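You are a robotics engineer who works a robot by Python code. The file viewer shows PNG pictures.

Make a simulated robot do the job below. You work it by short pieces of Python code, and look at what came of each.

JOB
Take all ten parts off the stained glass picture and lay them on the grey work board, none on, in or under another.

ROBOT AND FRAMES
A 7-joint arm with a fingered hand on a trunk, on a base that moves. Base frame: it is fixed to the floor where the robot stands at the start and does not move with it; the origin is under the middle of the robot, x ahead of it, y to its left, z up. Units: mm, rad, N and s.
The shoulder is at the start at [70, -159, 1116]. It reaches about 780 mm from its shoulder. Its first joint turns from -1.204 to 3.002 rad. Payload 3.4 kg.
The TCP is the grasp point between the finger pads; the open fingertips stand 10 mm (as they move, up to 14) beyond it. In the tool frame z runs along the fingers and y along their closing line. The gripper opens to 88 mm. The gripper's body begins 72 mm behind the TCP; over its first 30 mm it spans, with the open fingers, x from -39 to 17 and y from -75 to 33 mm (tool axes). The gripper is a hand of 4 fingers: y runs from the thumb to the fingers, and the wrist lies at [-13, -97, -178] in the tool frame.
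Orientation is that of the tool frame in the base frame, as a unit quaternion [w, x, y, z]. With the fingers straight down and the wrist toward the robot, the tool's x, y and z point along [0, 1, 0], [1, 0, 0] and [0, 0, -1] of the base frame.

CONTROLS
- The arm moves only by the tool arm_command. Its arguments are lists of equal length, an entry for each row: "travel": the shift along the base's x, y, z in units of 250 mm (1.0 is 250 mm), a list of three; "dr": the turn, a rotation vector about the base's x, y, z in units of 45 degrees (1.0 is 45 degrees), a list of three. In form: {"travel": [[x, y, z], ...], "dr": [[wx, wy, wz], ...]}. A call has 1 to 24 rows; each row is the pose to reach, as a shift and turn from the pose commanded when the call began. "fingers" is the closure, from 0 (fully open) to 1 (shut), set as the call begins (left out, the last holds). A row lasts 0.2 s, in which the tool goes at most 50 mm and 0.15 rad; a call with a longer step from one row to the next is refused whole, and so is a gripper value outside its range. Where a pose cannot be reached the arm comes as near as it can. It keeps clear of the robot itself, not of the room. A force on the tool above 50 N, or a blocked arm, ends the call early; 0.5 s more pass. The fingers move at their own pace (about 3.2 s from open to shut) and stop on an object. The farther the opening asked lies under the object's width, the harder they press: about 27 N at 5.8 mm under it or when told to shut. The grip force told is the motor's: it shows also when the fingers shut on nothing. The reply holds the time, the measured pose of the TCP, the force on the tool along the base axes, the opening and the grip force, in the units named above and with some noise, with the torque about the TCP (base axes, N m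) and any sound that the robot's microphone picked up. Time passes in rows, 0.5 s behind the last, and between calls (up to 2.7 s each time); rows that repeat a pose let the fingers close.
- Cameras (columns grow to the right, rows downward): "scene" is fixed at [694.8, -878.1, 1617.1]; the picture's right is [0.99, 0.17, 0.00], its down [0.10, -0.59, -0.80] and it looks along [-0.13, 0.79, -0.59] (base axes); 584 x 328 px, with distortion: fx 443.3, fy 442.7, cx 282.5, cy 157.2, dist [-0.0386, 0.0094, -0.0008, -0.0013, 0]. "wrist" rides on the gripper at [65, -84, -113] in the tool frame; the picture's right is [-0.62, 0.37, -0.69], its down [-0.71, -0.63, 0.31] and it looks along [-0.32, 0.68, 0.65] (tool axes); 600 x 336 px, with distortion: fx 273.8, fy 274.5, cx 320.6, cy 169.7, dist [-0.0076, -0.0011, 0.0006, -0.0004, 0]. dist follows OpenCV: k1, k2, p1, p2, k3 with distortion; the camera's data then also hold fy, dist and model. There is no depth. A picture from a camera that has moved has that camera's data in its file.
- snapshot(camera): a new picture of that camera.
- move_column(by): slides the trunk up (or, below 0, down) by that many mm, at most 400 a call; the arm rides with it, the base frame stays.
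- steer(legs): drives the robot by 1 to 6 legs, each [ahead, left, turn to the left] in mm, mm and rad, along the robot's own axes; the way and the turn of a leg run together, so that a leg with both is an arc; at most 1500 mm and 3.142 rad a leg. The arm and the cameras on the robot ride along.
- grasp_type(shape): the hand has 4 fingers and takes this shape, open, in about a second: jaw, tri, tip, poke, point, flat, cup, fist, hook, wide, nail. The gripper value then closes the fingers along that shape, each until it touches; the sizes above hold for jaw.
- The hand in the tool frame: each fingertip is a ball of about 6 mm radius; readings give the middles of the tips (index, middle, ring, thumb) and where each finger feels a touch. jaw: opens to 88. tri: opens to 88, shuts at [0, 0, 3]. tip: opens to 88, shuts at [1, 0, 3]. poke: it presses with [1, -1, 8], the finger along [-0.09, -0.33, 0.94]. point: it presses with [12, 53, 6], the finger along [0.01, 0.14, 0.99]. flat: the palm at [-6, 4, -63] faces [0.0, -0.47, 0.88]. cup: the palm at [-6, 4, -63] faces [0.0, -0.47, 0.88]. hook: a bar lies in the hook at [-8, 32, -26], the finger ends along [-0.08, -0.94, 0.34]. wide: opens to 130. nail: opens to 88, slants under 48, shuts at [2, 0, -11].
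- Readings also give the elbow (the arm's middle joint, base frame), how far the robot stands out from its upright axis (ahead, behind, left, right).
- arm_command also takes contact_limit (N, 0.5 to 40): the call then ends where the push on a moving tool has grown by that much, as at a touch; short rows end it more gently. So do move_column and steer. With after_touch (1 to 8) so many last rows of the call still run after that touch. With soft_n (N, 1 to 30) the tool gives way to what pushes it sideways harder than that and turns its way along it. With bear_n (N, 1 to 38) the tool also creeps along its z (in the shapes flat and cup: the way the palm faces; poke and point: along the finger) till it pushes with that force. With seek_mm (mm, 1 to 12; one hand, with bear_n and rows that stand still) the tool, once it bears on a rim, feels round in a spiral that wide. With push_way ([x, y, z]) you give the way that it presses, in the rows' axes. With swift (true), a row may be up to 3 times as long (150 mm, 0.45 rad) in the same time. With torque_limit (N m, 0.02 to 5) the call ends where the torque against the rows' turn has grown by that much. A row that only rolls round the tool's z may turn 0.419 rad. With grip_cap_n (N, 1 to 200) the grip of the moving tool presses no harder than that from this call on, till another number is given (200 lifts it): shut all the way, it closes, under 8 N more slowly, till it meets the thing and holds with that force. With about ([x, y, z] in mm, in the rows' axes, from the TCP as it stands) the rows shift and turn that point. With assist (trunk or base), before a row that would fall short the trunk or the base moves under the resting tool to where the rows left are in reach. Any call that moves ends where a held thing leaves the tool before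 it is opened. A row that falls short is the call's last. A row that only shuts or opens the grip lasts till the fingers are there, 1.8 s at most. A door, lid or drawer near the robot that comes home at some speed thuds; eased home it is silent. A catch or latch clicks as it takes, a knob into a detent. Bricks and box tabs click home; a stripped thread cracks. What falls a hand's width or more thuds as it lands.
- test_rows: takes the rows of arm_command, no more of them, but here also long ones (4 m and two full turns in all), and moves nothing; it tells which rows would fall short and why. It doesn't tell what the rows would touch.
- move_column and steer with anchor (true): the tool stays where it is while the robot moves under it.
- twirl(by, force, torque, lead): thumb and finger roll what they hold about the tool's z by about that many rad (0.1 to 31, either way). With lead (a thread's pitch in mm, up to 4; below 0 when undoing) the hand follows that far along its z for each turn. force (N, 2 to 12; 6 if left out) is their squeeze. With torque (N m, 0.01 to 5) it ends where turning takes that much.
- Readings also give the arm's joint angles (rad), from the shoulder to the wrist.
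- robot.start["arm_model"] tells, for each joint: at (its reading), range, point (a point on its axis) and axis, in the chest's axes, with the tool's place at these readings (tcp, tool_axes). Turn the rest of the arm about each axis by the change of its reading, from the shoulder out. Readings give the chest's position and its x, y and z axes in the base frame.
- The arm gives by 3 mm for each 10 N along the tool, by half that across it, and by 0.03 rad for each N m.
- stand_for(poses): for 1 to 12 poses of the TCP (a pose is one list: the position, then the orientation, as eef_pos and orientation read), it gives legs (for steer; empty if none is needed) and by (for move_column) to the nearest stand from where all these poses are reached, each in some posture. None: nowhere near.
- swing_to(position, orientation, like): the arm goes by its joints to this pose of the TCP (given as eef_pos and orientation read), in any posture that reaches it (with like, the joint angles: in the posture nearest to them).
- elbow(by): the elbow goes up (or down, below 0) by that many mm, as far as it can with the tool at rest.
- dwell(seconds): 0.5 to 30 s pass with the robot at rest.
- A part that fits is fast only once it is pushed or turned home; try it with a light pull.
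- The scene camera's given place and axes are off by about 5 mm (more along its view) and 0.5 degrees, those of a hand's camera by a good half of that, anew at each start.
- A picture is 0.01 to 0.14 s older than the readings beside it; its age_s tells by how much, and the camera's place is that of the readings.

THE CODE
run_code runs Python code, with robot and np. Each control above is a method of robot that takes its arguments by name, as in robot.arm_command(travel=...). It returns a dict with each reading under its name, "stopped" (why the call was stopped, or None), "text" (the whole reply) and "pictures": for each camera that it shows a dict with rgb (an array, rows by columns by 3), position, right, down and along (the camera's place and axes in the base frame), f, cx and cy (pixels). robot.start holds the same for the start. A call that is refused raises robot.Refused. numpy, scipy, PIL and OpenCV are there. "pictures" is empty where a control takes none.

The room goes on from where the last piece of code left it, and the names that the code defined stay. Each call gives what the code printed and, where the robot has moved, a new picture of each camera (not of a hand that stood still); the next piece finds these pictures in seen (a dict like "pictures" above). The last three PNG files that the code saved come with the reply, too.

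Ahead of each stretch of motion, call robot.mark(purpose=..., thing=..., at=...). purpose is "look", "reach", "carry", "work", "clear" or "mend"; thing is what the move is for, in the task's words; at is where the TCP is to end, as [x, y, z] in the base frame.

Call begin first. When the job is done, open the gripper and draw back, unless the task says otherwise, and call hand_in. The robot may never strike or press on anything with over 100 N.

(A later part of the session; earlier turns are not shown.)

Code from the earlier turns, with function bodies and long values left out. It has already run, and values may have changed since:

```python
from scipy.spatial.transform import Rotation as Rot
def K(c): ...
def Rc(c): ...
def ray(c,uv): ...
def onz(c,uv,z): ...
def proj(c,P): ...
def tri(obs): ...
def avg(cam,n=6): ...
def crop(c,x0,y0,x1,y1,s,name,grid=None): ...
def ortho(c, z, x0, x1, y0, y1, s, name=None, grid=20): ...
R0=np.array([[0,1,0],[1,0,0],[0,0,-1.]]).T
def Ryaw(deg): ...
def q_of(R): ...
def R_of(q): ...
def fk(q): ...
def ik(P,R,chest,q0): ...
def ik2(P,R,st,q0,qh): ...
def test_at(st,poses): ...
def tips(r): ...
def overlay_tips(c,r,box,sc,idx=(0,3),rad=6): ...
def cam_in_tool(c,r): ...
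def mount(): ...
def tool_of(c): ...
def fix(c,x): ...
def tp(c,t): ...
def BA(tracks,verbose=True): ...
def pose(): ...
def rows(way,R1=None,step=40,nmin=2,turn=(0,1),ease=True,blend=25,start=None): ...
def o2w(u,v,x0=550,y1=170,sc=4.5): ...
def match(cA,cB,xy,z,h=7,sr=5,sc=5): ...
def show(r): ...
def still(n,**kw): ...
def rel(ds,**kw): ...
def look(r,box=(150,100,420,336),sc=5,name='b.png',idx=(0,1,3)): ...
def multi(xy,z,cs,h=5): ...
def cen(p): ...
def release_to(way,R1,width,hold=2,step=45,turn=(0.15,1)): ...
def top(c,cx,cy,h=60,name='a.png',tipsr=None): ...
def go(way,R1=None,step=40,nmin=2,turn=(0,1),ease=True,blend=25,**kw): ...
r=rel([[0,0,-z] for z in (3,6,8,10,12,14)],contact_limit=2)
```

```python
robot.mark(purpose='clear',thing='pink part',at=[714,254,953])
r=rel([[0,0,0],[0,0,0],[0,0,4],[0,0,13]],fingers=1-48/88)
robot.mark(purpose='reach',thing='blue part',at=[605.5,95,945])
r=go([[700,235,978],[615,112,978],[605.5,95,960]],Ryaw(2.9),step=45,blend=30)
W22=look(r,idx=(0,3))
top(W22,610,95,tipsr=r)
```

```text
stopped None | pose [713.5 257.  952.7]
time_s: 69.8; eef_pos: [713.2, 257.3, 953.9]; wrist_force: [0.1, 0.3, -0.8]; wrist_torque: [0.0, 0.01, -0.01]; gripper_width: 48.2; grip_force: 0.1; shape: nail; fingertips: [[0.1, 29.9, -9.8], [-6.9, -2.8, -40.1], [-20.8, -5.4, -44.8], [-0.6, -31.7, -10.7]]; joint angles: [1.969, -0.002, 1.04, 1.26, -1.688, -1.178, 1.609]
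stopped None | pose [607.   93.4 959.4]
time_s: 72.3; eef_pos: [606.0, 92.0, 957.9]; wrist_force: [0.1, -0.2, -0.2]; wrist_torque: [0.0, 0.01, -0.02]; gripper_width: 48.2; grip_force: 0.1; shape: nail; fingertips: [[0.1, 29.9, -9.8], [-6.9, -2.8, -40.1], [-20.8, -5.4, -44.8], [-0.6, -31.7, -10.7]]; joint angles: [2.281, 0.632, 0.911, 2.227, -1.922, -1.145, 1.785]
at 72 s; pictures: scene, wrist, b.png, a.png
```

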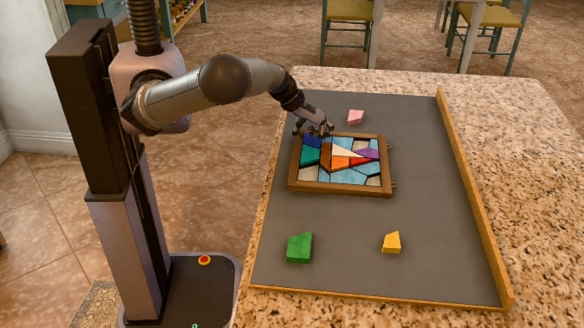

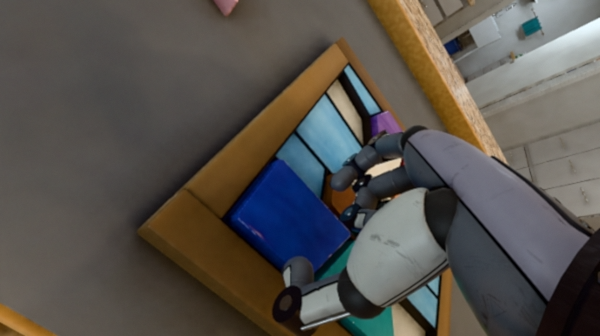

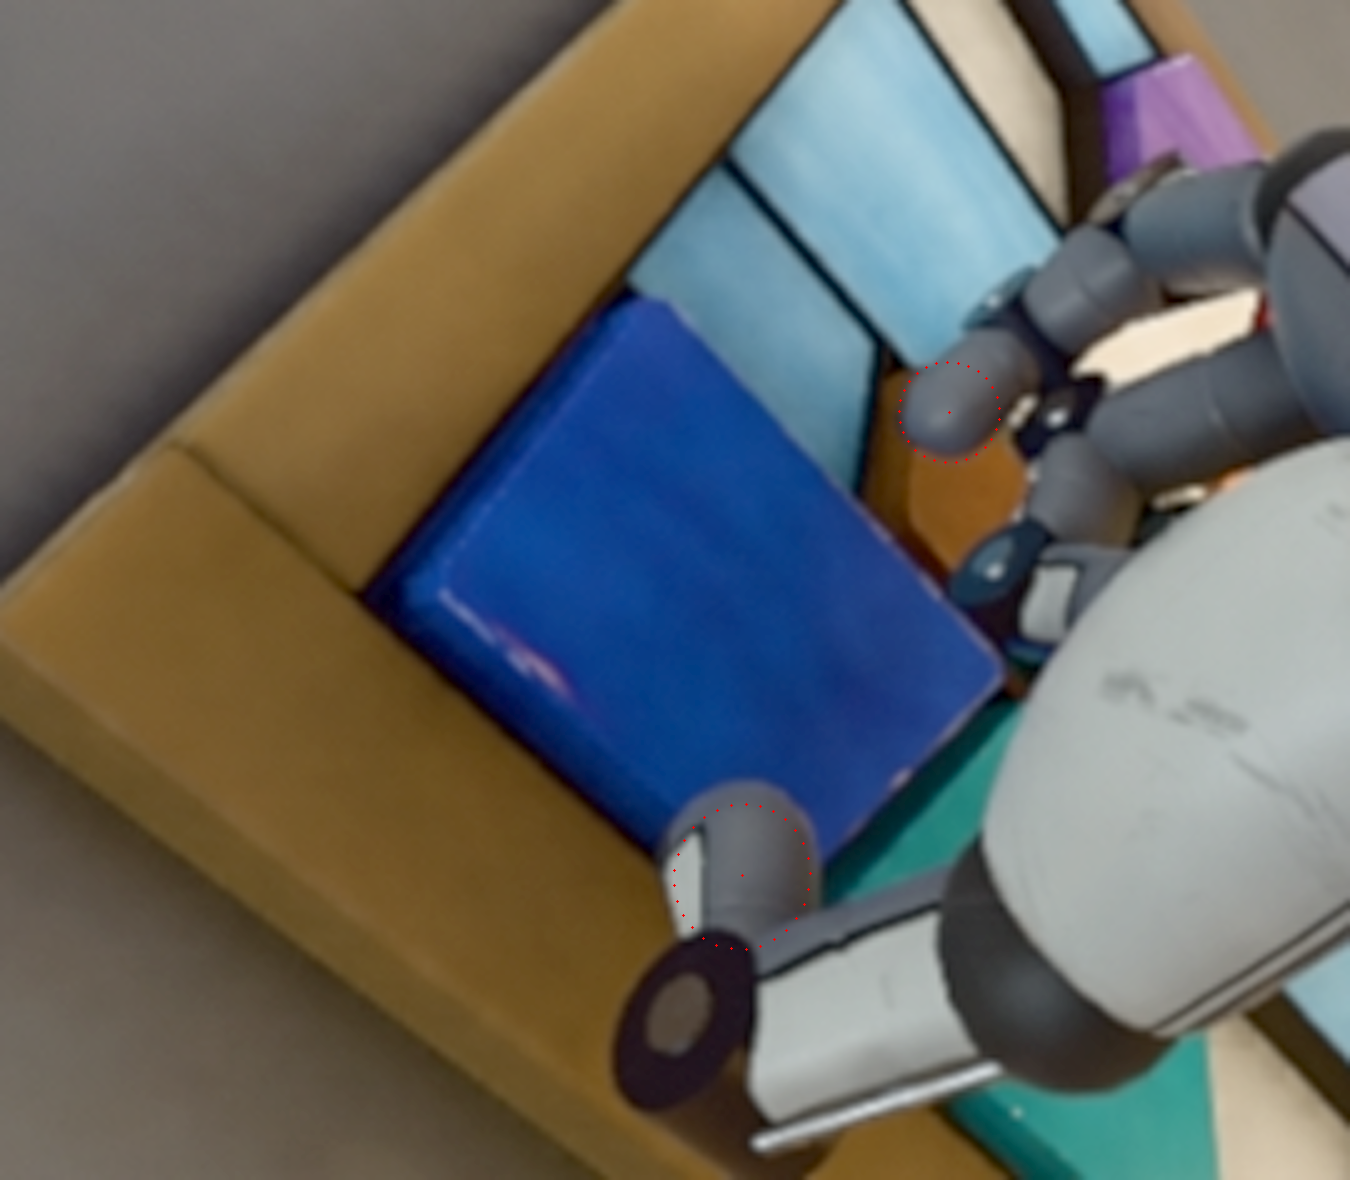

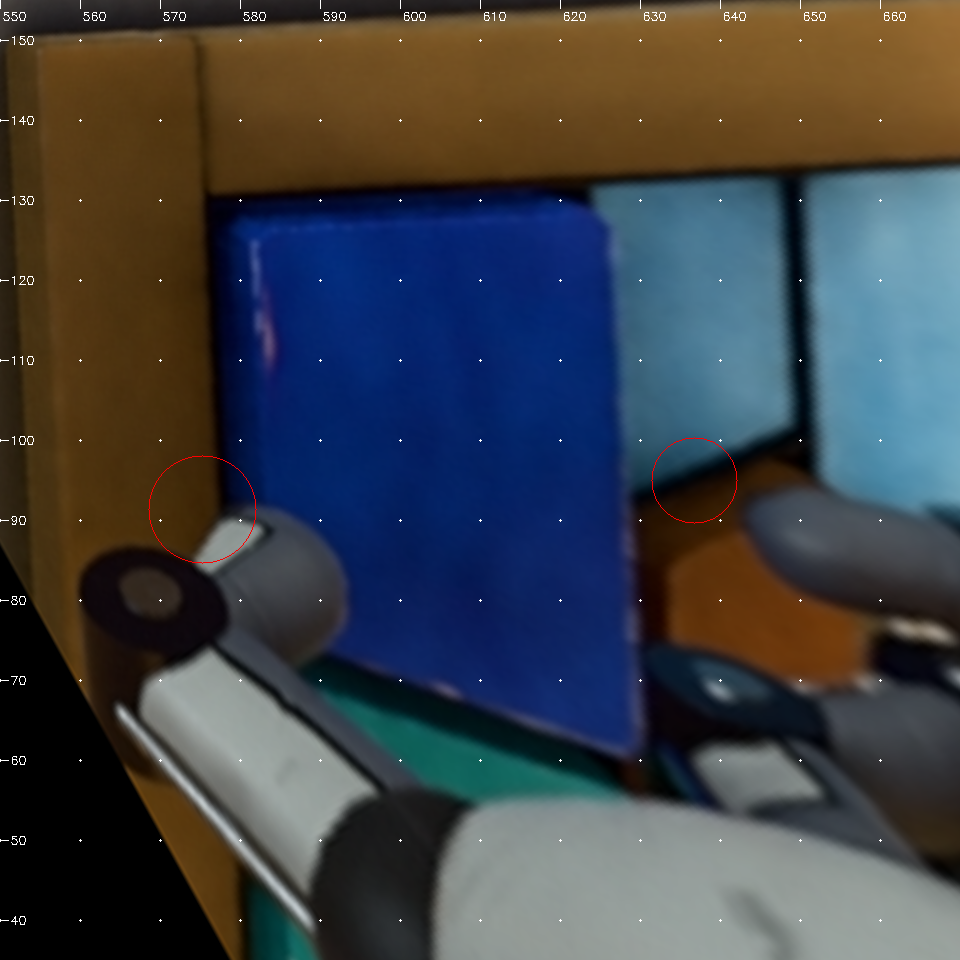

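```python
r=rel([[-.3,2,-3]]+[[-.5,3.5,-z] for z in (7,11,13,15,17,19)],contact_limit=2.5)
r=still(4,fingers=1,bear_n=5,grip_cap_n=10)
W23=look(r,idx=(0,3))
```

```text
stopped stopped in row 7: the force on the tool changed by as much as was asked; the commanded pose now lies on the row's line, as far along as the tool got | pose [607.   96.8 947.2]
time_s: 74.2; eef_pos: [604.0, 96.5, 946.6]; wrist_force: [0.7, 0.6, 0.3]; wrist_torque: [0.0, 0.01, 0.0]; gripper_width: 48.2; grip_force: 0.0; shape: nail; fingertips: [[0.1, 29.9, -9.8], [-6.9, -2.8, -40.1], [-20.8, -5.4, -44.8], [-0.6, -31.7, -10.7]]; joint angles: [2.251, 0.602, 0.897, 2.224, -1.958, -1.136, 1.831]; stopped in row 7: the force on the tool changed by as much as was asked; the commanded pose now lies on the row's line, as far along as the tool got
stopped None | pose [606.3  97.3 945.5]
time_s: 76.1; eef_pos: [604.4, 96.6, 946.2]; wrist_force: [-0.5, -1.2, 5.6]; mean force: [-0.6, -0.12, 4.86]; wrist_torque: [0.04, -0.04, -0.02]; gripper_width: 41.9; grip_force: 10.0; shape: nail; fingertips: [[0.0, 27.4, -10.9], [-6.6, -2.9, -47.1], [-20.4, -4.8, -53.7], [-0.2, -27.0, -11.5]]; touch: [[1.0, 24.4, -7.3], -, -, [0.2, -21.7, -10.7]]; joint angles: [2.248, 0.6, 0.895, 2.224, -1.97, -1.134, 1.84]
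at 76 s; pictures: scene, wrist, b.png
```

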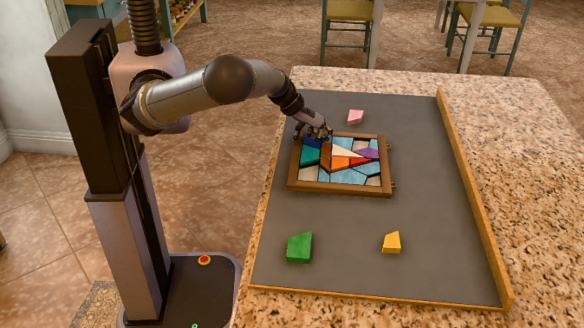

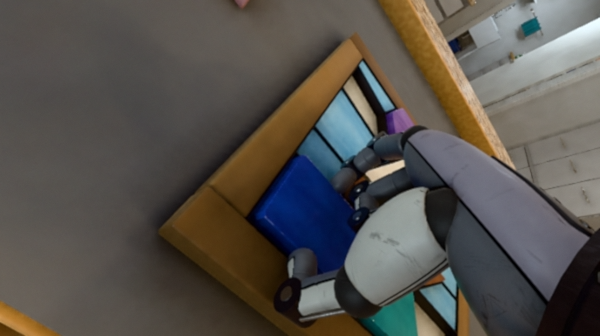

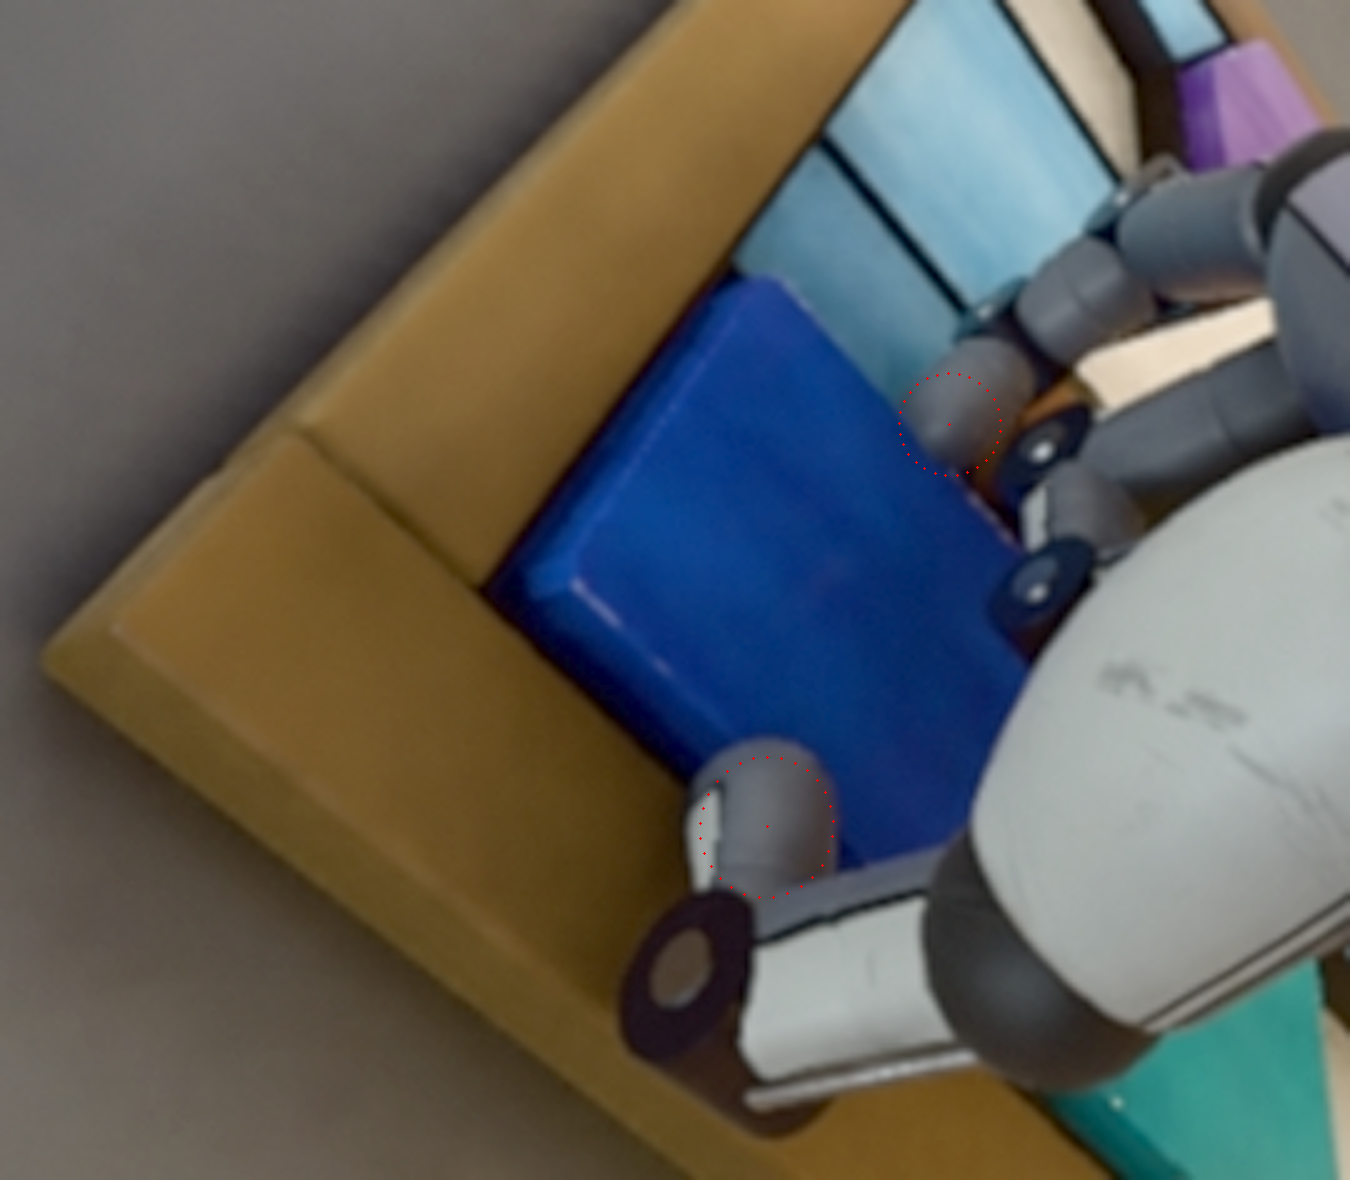

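```python
r=rel([[0,0,2],[0,0,4.2]],grip_cap_n=4)
W24=look(r,idx=(0,3))
```

```text
stopped None | pose [605.6  97.6 946. ]
time_s: 77.1; eef_pos: [604.7, 96.1, 947.8]; wrist_force: [0.7, -0.5, -0.1]; wrist_torque: [-0.03, -0.01, -0.03]; gripper_width: 41.1; grip_force: 4.2; shape: nail; fingertips: [[1.6, 26.4, -11.0], [-7.1, -0.8, -48.7], [-21.4, -4.7, -54.0], [-0.2, -27.0, -11.5]]; touch: [[1.2, 23.2, -9.2], -, -, [0.0, -23.4, -8.5]]; joint angles: [2.253, 0.602, 0.897, 2.222, -1.958, -1.134, 1.831]
at 77 s; pictures: scene, wrist, b.png
```

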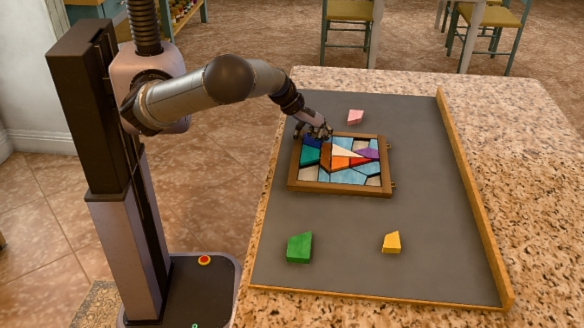

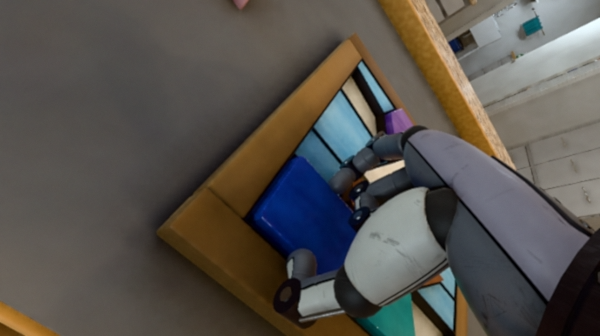

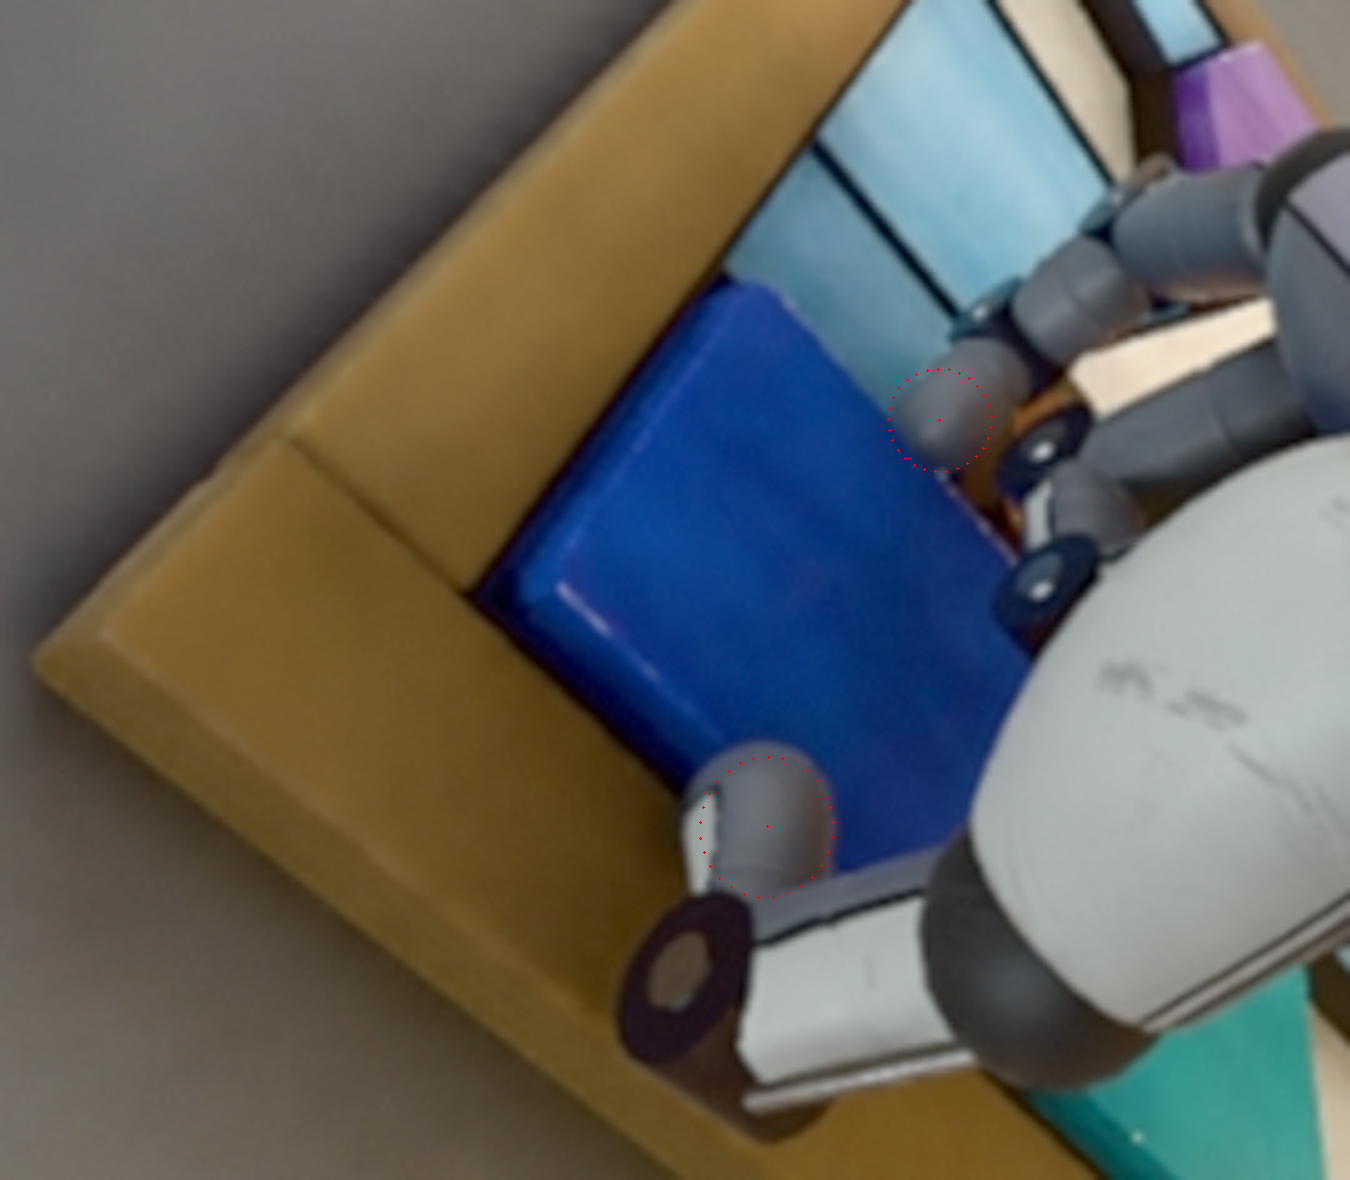

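```python
r=still(3,bear_n=4,grip_cap_n=11)
W25=look(r,idx=(0,3),name='a.png')
if 36<r['gripper_width']<41:
    robot.mark(purpose='carry',thing='blue part',at=[590,260,939])
    r=rel([[0,0,z] for z in (2,4,7,12,18,24,30)])
    W26=look(r,idx=(0,3))
```

```text
stopped None | pose [606.4  97.1 948. ]
time_s: 77.9; eef_pos: [605.5, 97.2, 948.3]; wrist_force: [-0.9, -0.4, 4.8]; mean force: [-0.59, -0.39, 3.09]; wrist_torque: [0.01, -0.01, -0.01]; gripper_width: 40.5; grip_force: 5.6; shape: nail; fingertips: [[1.6, 26.4, -11.0], [-6.9, -3.5, -44.6], [-21.1, -5.0, -51.9], [-0.2, -27.0, -11.5]]; touch: [[0.2, 22.9, -7.7], -, -, [-1.3, -22.6, -7.1]]; joint angles: [2.253, 0.6, 0.897, 2.222, -1.96, -1.134, 1.833]
stopped None | pose [606.   98.6 975.4]
time_s: 80.0; eef_pos: [604.4, 96.3, 975.7]; wrist_force: [-0.1, 0.0, -0.2]; wrist_torque: [-0.05, -0.02, 0.02]; gripper_width: 39.4; grip_force: 10.7; shape: nail; fingertips: [[1.2, 26.3, -9.8], [-7.3, -1.9, -48.3], [-20.2, -4.1, -54.0], [0.5, -25.8, -11.5]]; touch: [[-3.4, 22.7, -5.0], -, -, [-2.7, -22.3, -4.8]]; joint angles: [2.321, 0.616, 0.929, 2.213, -1.859, -1.148, 1.761]
at 80 s; pictures: scene, wrist, a.png, b.png
```

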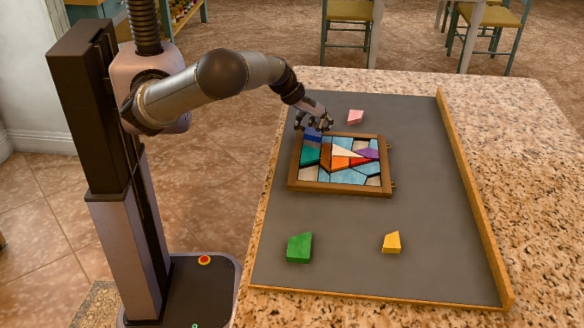

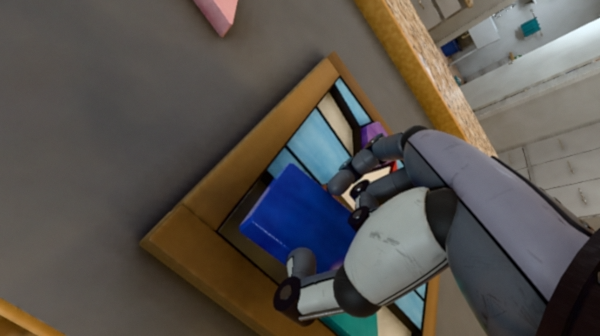

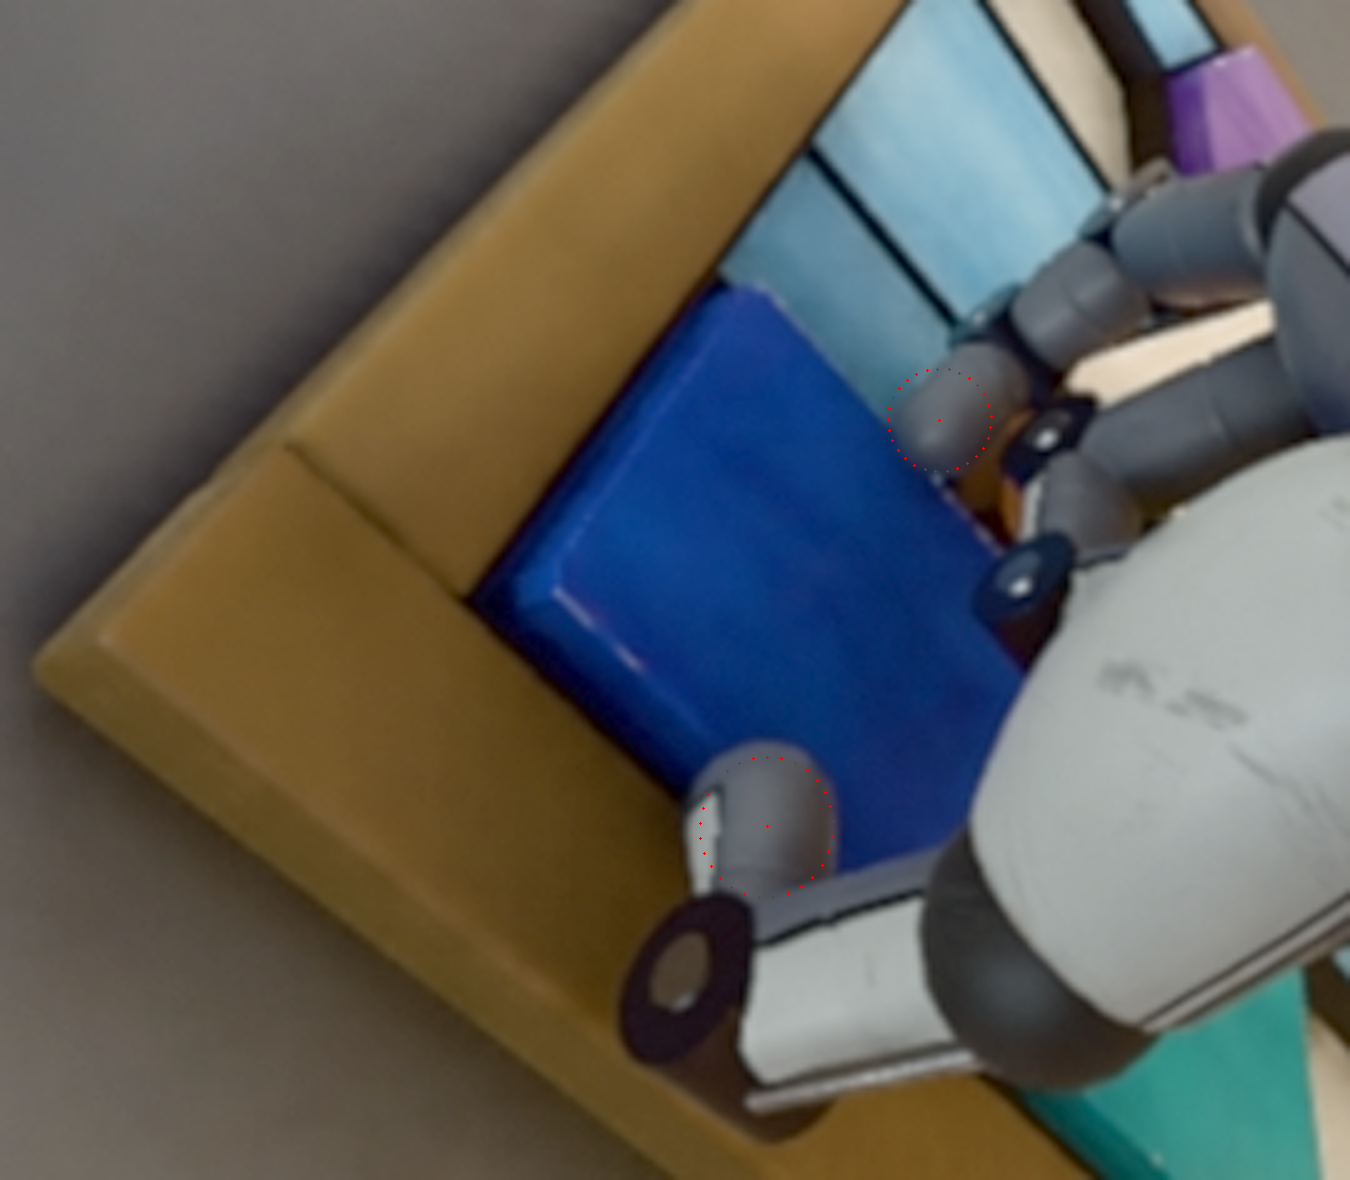

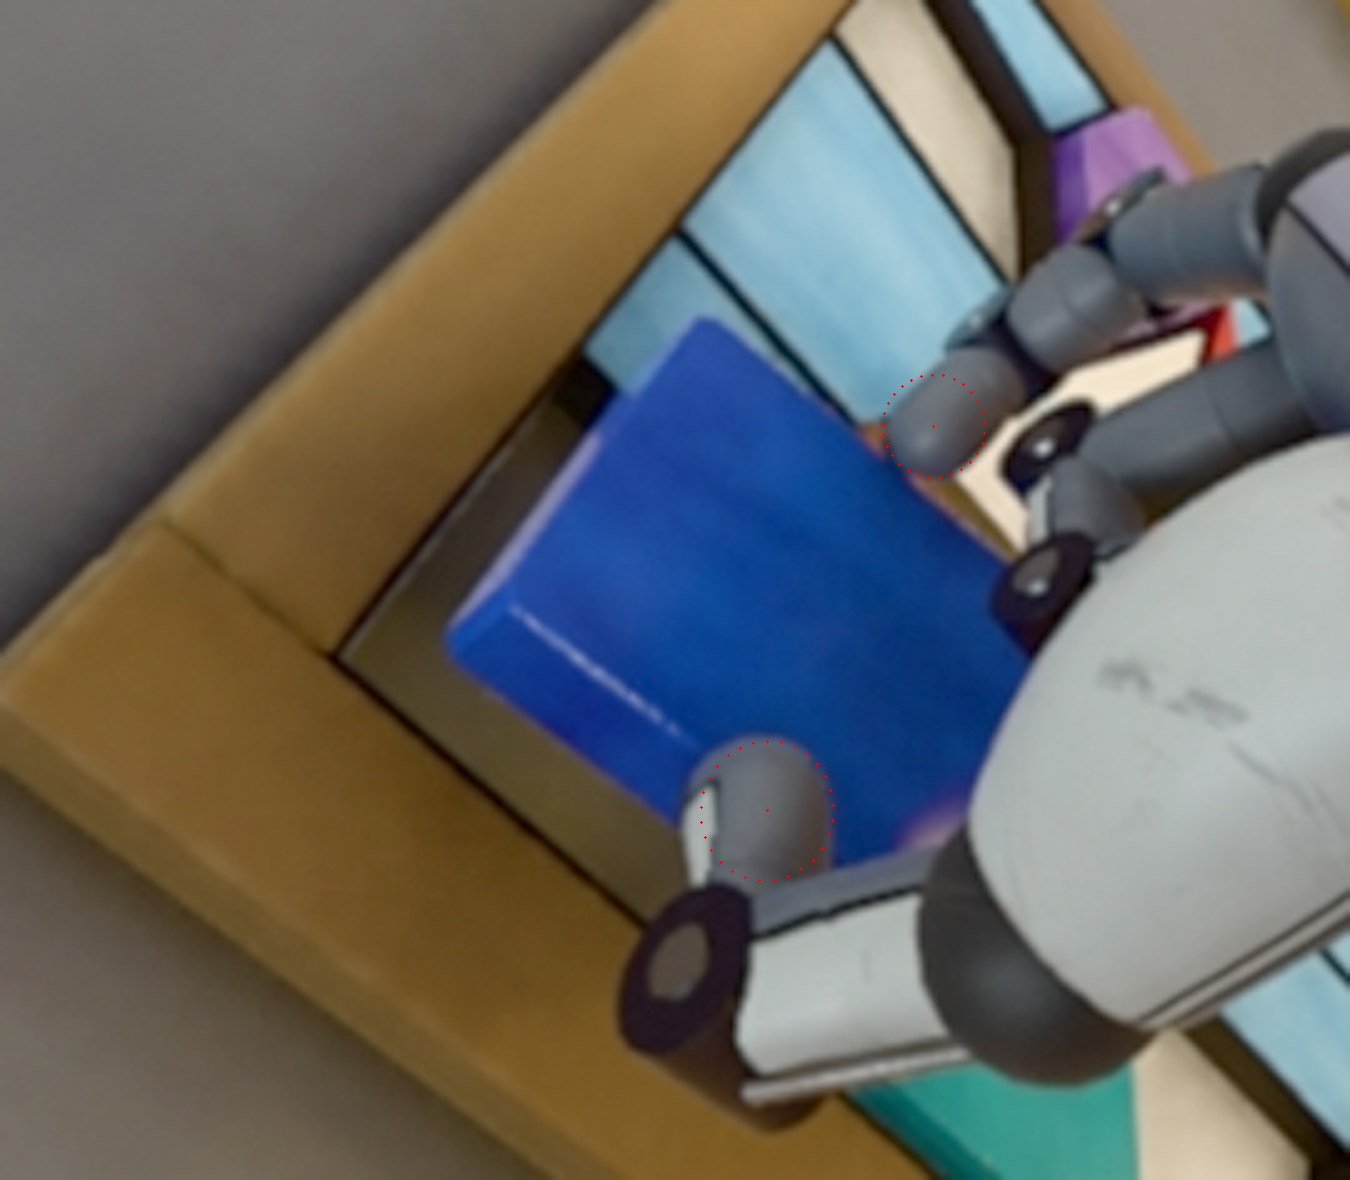

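```python
r=go([[597,195,976],[590,255,955]],None,step=28,blend=35)
assert r['stopped'] is None
r=rel([[0,0,-z] for z in (3,6,8.5,10.5)],contact_limit=2)
W27=look(r,idx=(0,3))
```

```text
stopped None | pose [589.3 254.4 954.8]
time_s: 82.0; eef_pos: [589.7, 255.0, 954.2]; wrist_force: [0.0, -0.5, -1.2]; wrist_torque: [-0.02, 0.01, 0.01]; gripper_width: 39.4; grip_force: 10.9; shape: nail; fingertips: [[1.2, 26.3, -9.8], [-7.3, -1.9, -48.3], [-20.2, -4.1, -54.0], [0.5, -25.8, -11.5]]; touch: [[-2.4, 23.5, -5.6], -, -, [-2.6, -22.6, -3.9]]; joint angles: [2.136, 0.072, 1.093, 1.792, -1.744, -1.208, 1.895]
stopped None | pose [590.3 255.2 943.4]
time_s: 83.3; eef_pos: [588.1, 252.8, 945.0]; wrist_force: [-0.4, -0.9, -2.5]; wrist_torque: [0.0, -0.01, 0.01]; gripper_width: 39.4; grip_force: 10.9; shape: nail; fingertips: [[1.2, 26.3, -9.8], [-7.3, -1.9, -48.3], [-20.2, -4.1, -54.0], [0.5, -25.8, -11.5]]; touch: [[-2.4, 23.4, -5.0], -, -, [-1.8, -21.4, -3.8]]; joint angles: [2.122, 0.061, 1.073, 1.798, -1.765, -1.194, 1.922]
at 83 s; pictures: scene, wrist, b.png
```

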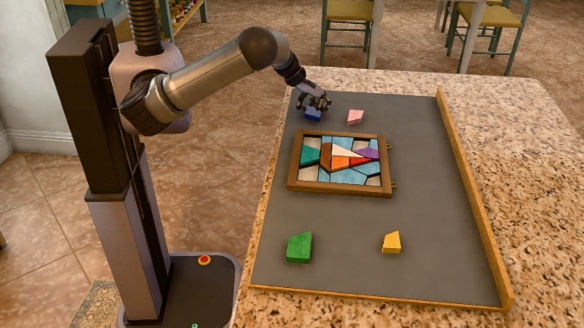

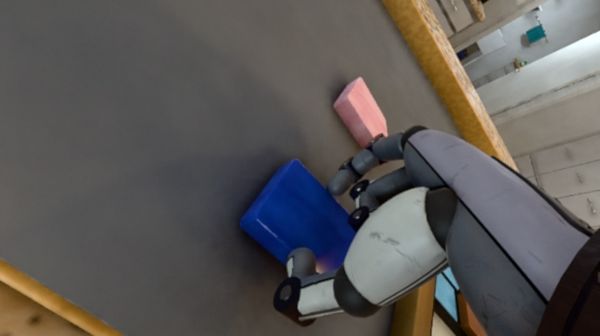

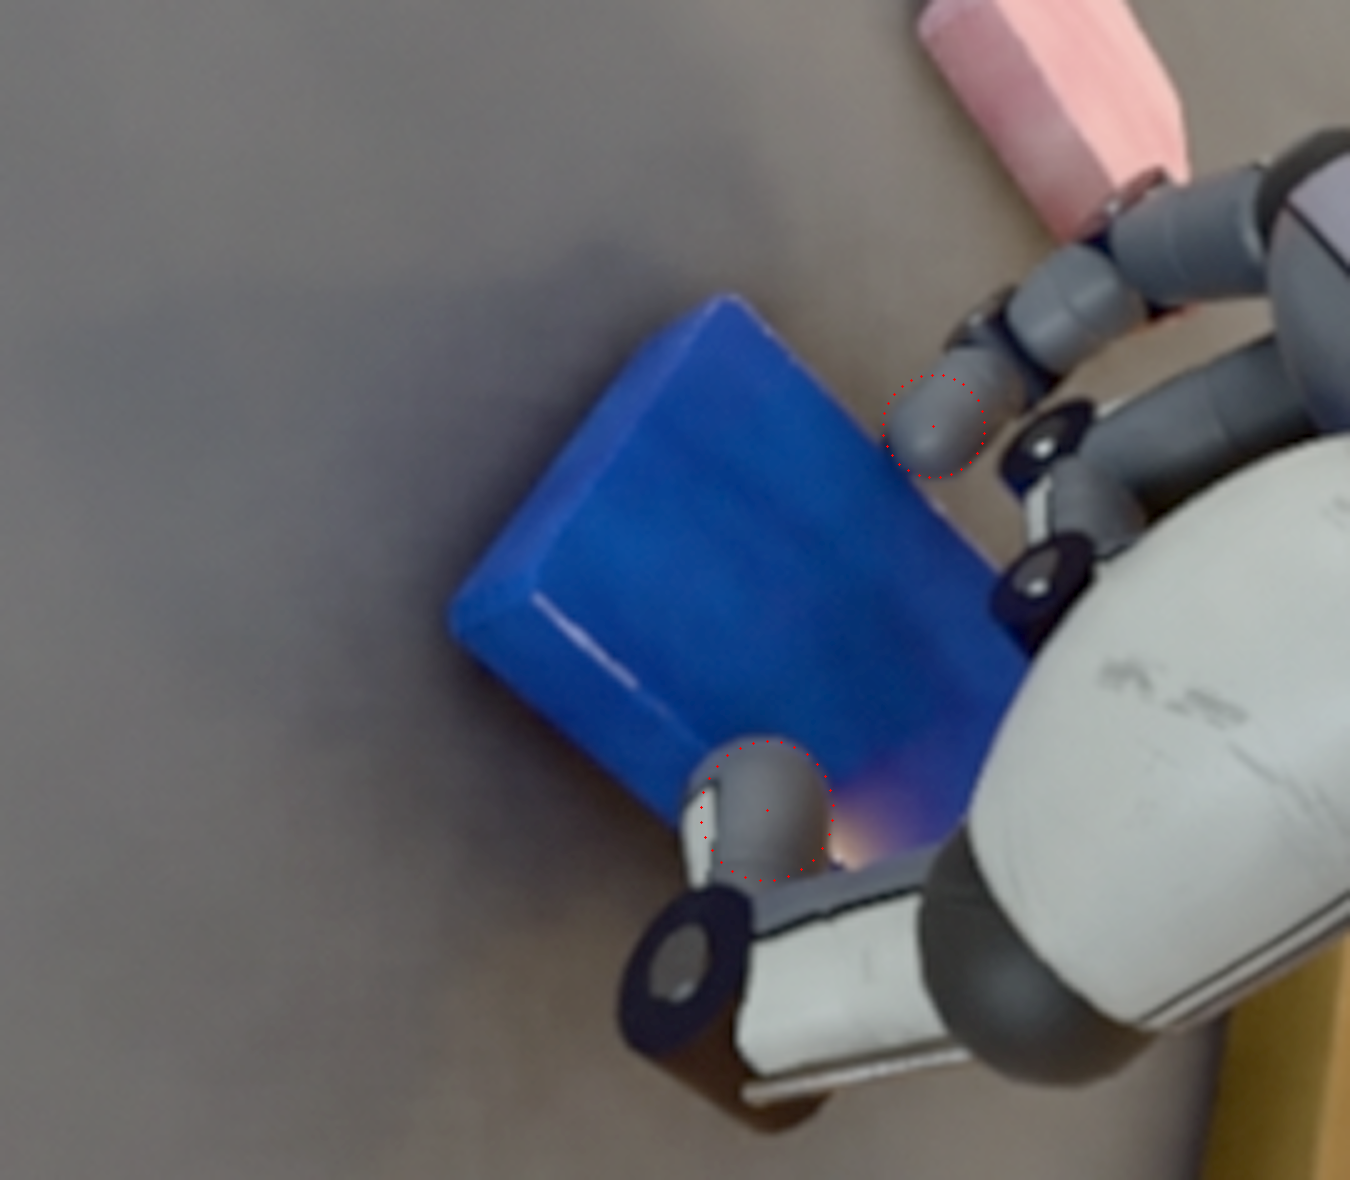

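```python
def Rt(yaw,tilt): return Rot.from_euler('z',yaw,degrees=True).as_matrix()@Rot.from_euler('y',-tilt,degrees=True).as_matrix()@R0
robot.mark(purpose='clear',thing='blue part',at=[590,255,957])
r=rel([[0,0,-1],[0,0,-1],[0,0,4],[0,0,13]],fingers=1-48/88)
robot.mark(purpose='reach',thing='teal part',at=[609,32,947])
r=go([[592,228,978],[607,55,978],[609,32,962]],Rt(2.9,4),step=45,blend=30)
W28=look(r,idx=(0,3))
top(W28,615,30,tipsr=r)
print(Rot.from_matrix(tool_of(W28)[1]@R0.T).as_euler('ZYX',degrees=True))
```

```text
stopped None | pose [589.  254.7 956.9]
time_s: 84.7; eef_pos: [589.1, 254.0, 957.5]; wrist_force: [0.4, -0.3, -0.7]; wrist_torque: [0.03, 0.01, 0.03]; gripper_width: 49.2; grip_force: 0.1; shape: nail; fingertips: [[0.3, 30.1, -9.9], [-6.8, -3.3, -39.7], [-21.6, -6.2, -47.0], [-0.1, -30.1, -11.4]]; joint angles: [2.147, 0.07, 1.089, 1.794, -1.735, -1.203, 1.895]
stopped None | pose [611.2  32.4 963. ]
time_s: 86.7; eef_pos: [609.4, 32.4, 965.3]; wrist_force: [0.6, 0.1, 1.1]; wrist_torque: [0.03, -0.03, -0.02]; gripper_width: 49.2; grip_force: 0.1; shape: nail; fingertips: [[0.3, 30.1, -9.9], [-6.8, -3.3, -39.7], [-21.0, -6.0, -45.1], [-0.1, -30.1, -11.4]]; joint angles: [2.391, 0.859, 0.77, 2.37, -2.08, -1.138, 1.73]
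[ 3.07979893 -4.29007708 -0.30683258]
at 87 s; pictures: scene, wrist, b.png, a.png
```

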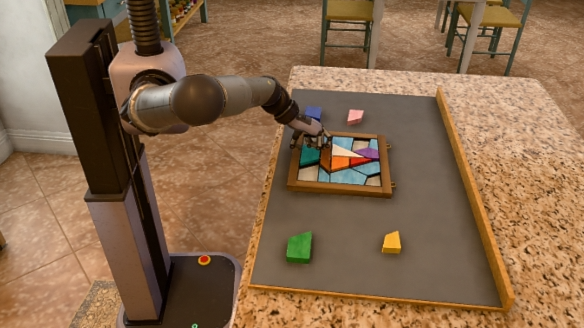

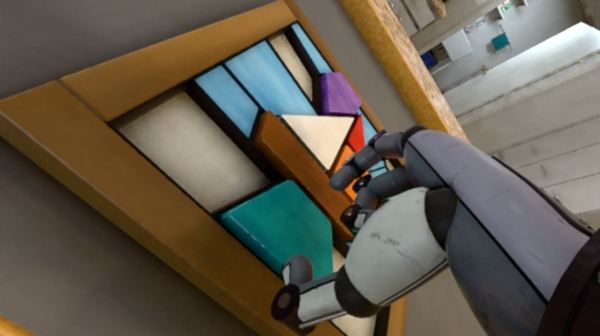

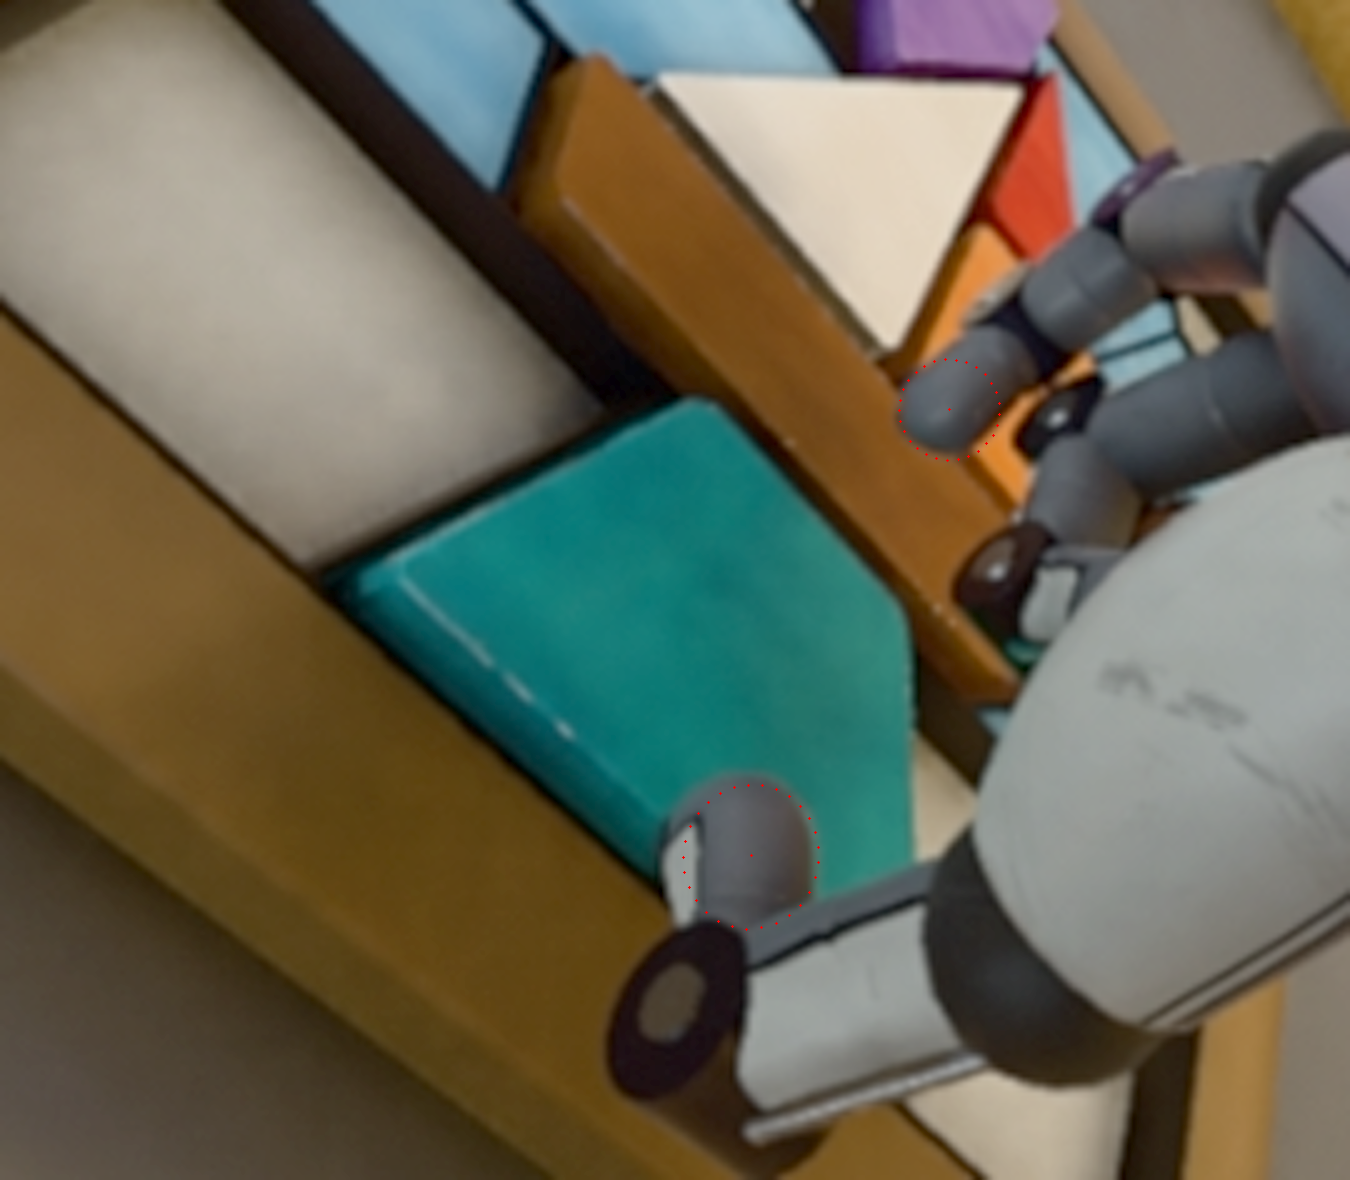

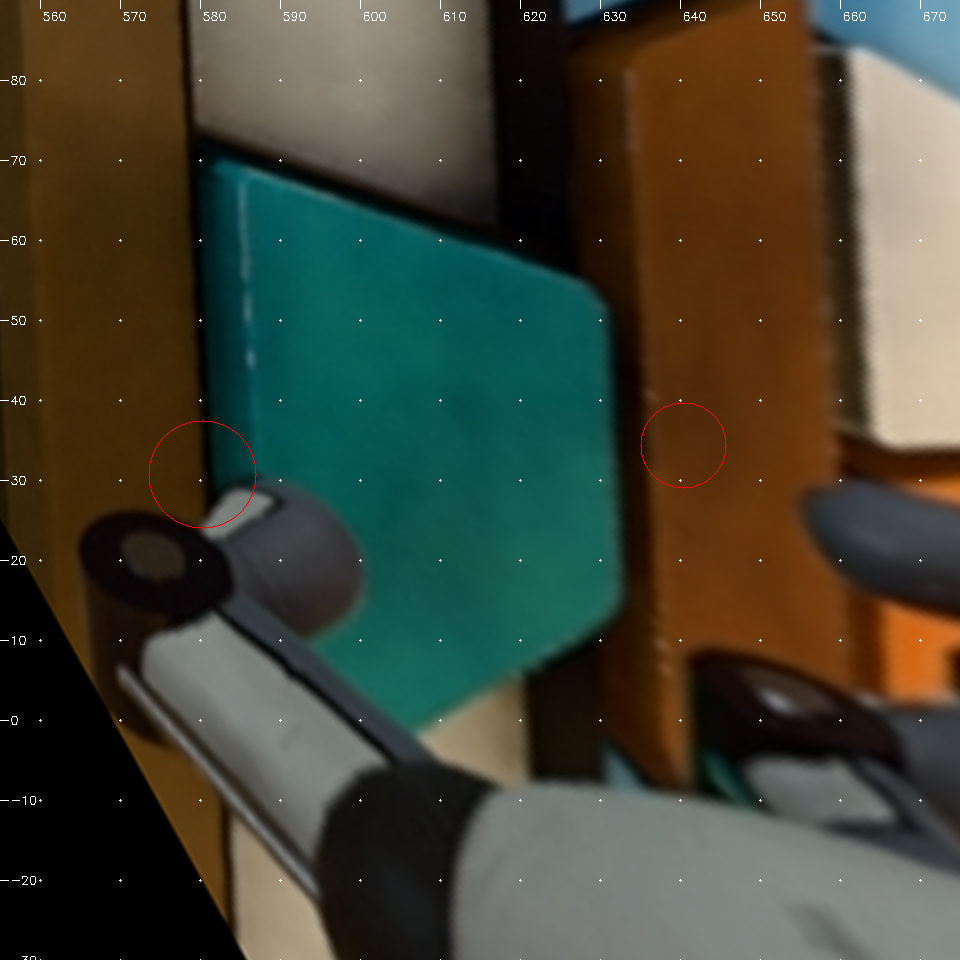

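```python
r=rel([[-1,0,-4]]+[[-1.7,0,-z] for z in (8,12,15,17,19,21,23)],contact_limit=2.5)
W29=look(r,idx=(0,3),box=(250,130,390,290),sc=8,name='a.png')
r=still(4,fingers=1,bear_n=6,grip_cap_n=8)
W30=look(r,idx=(0,3),box=(250,130,390,290),sc=8)
```

```text
stopped stopped in row 6: the force on the tool changed by as much as was asked; the commanded pose now lies on the row's line, as far along as the tool got | pose [609.3  31.3 949.2]
time_s: 88.3; eef_pos: [608.6, 30.7, 949.9]; wrist_force: [-0.2, -0.3, -0.3]; wrist_torque: [-0.01, -0.02, 0.0]; gripper_width: 49.0; grip_force: 0.0; shape: nail; fingertips: [[0.3, 30.1, -9.9], [-6.8, -3.3, -39.7], [-21.0, -6.0, -45.1], [-0.1, -30.1, -11.4]]; joint angles: [2.361, 0.855, 0.747, 2.377, -2.135, -1.129, 1.765]; stopped in row 6: the force on the tool changed by as much as was asked; the commanded pose now lies on the row's line, as far along as the tool got
stopped None | pose [603.   30.  949.8]
time_s: 94.1; eef_pos: [603.2, 30.1, 950.7]; wrist_force: [-10.0, -1.4, 3.5]; mean force: [-9.94, -1.27, 3.44]; wrist_torque: [0.01, 0.05, -0.05]; gripper_width: 26.3; grip_force: 8.6; shape: nail; fingertips: [[2.0, 15.9, -11.4], [-7.2, -1.7, -48.5], [-20.8, -3.7, -55.3], [1.0, -22.3, -11.4]]; touch: [-, -, -, [-0.6, -16.9, -5.3]]; joint angles: [2.361, 0.855, 0.747, 2.384, -2.135, -1.131, 1.768]
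at 95 s; pictures: scene, wrist, a.png, b.png
```

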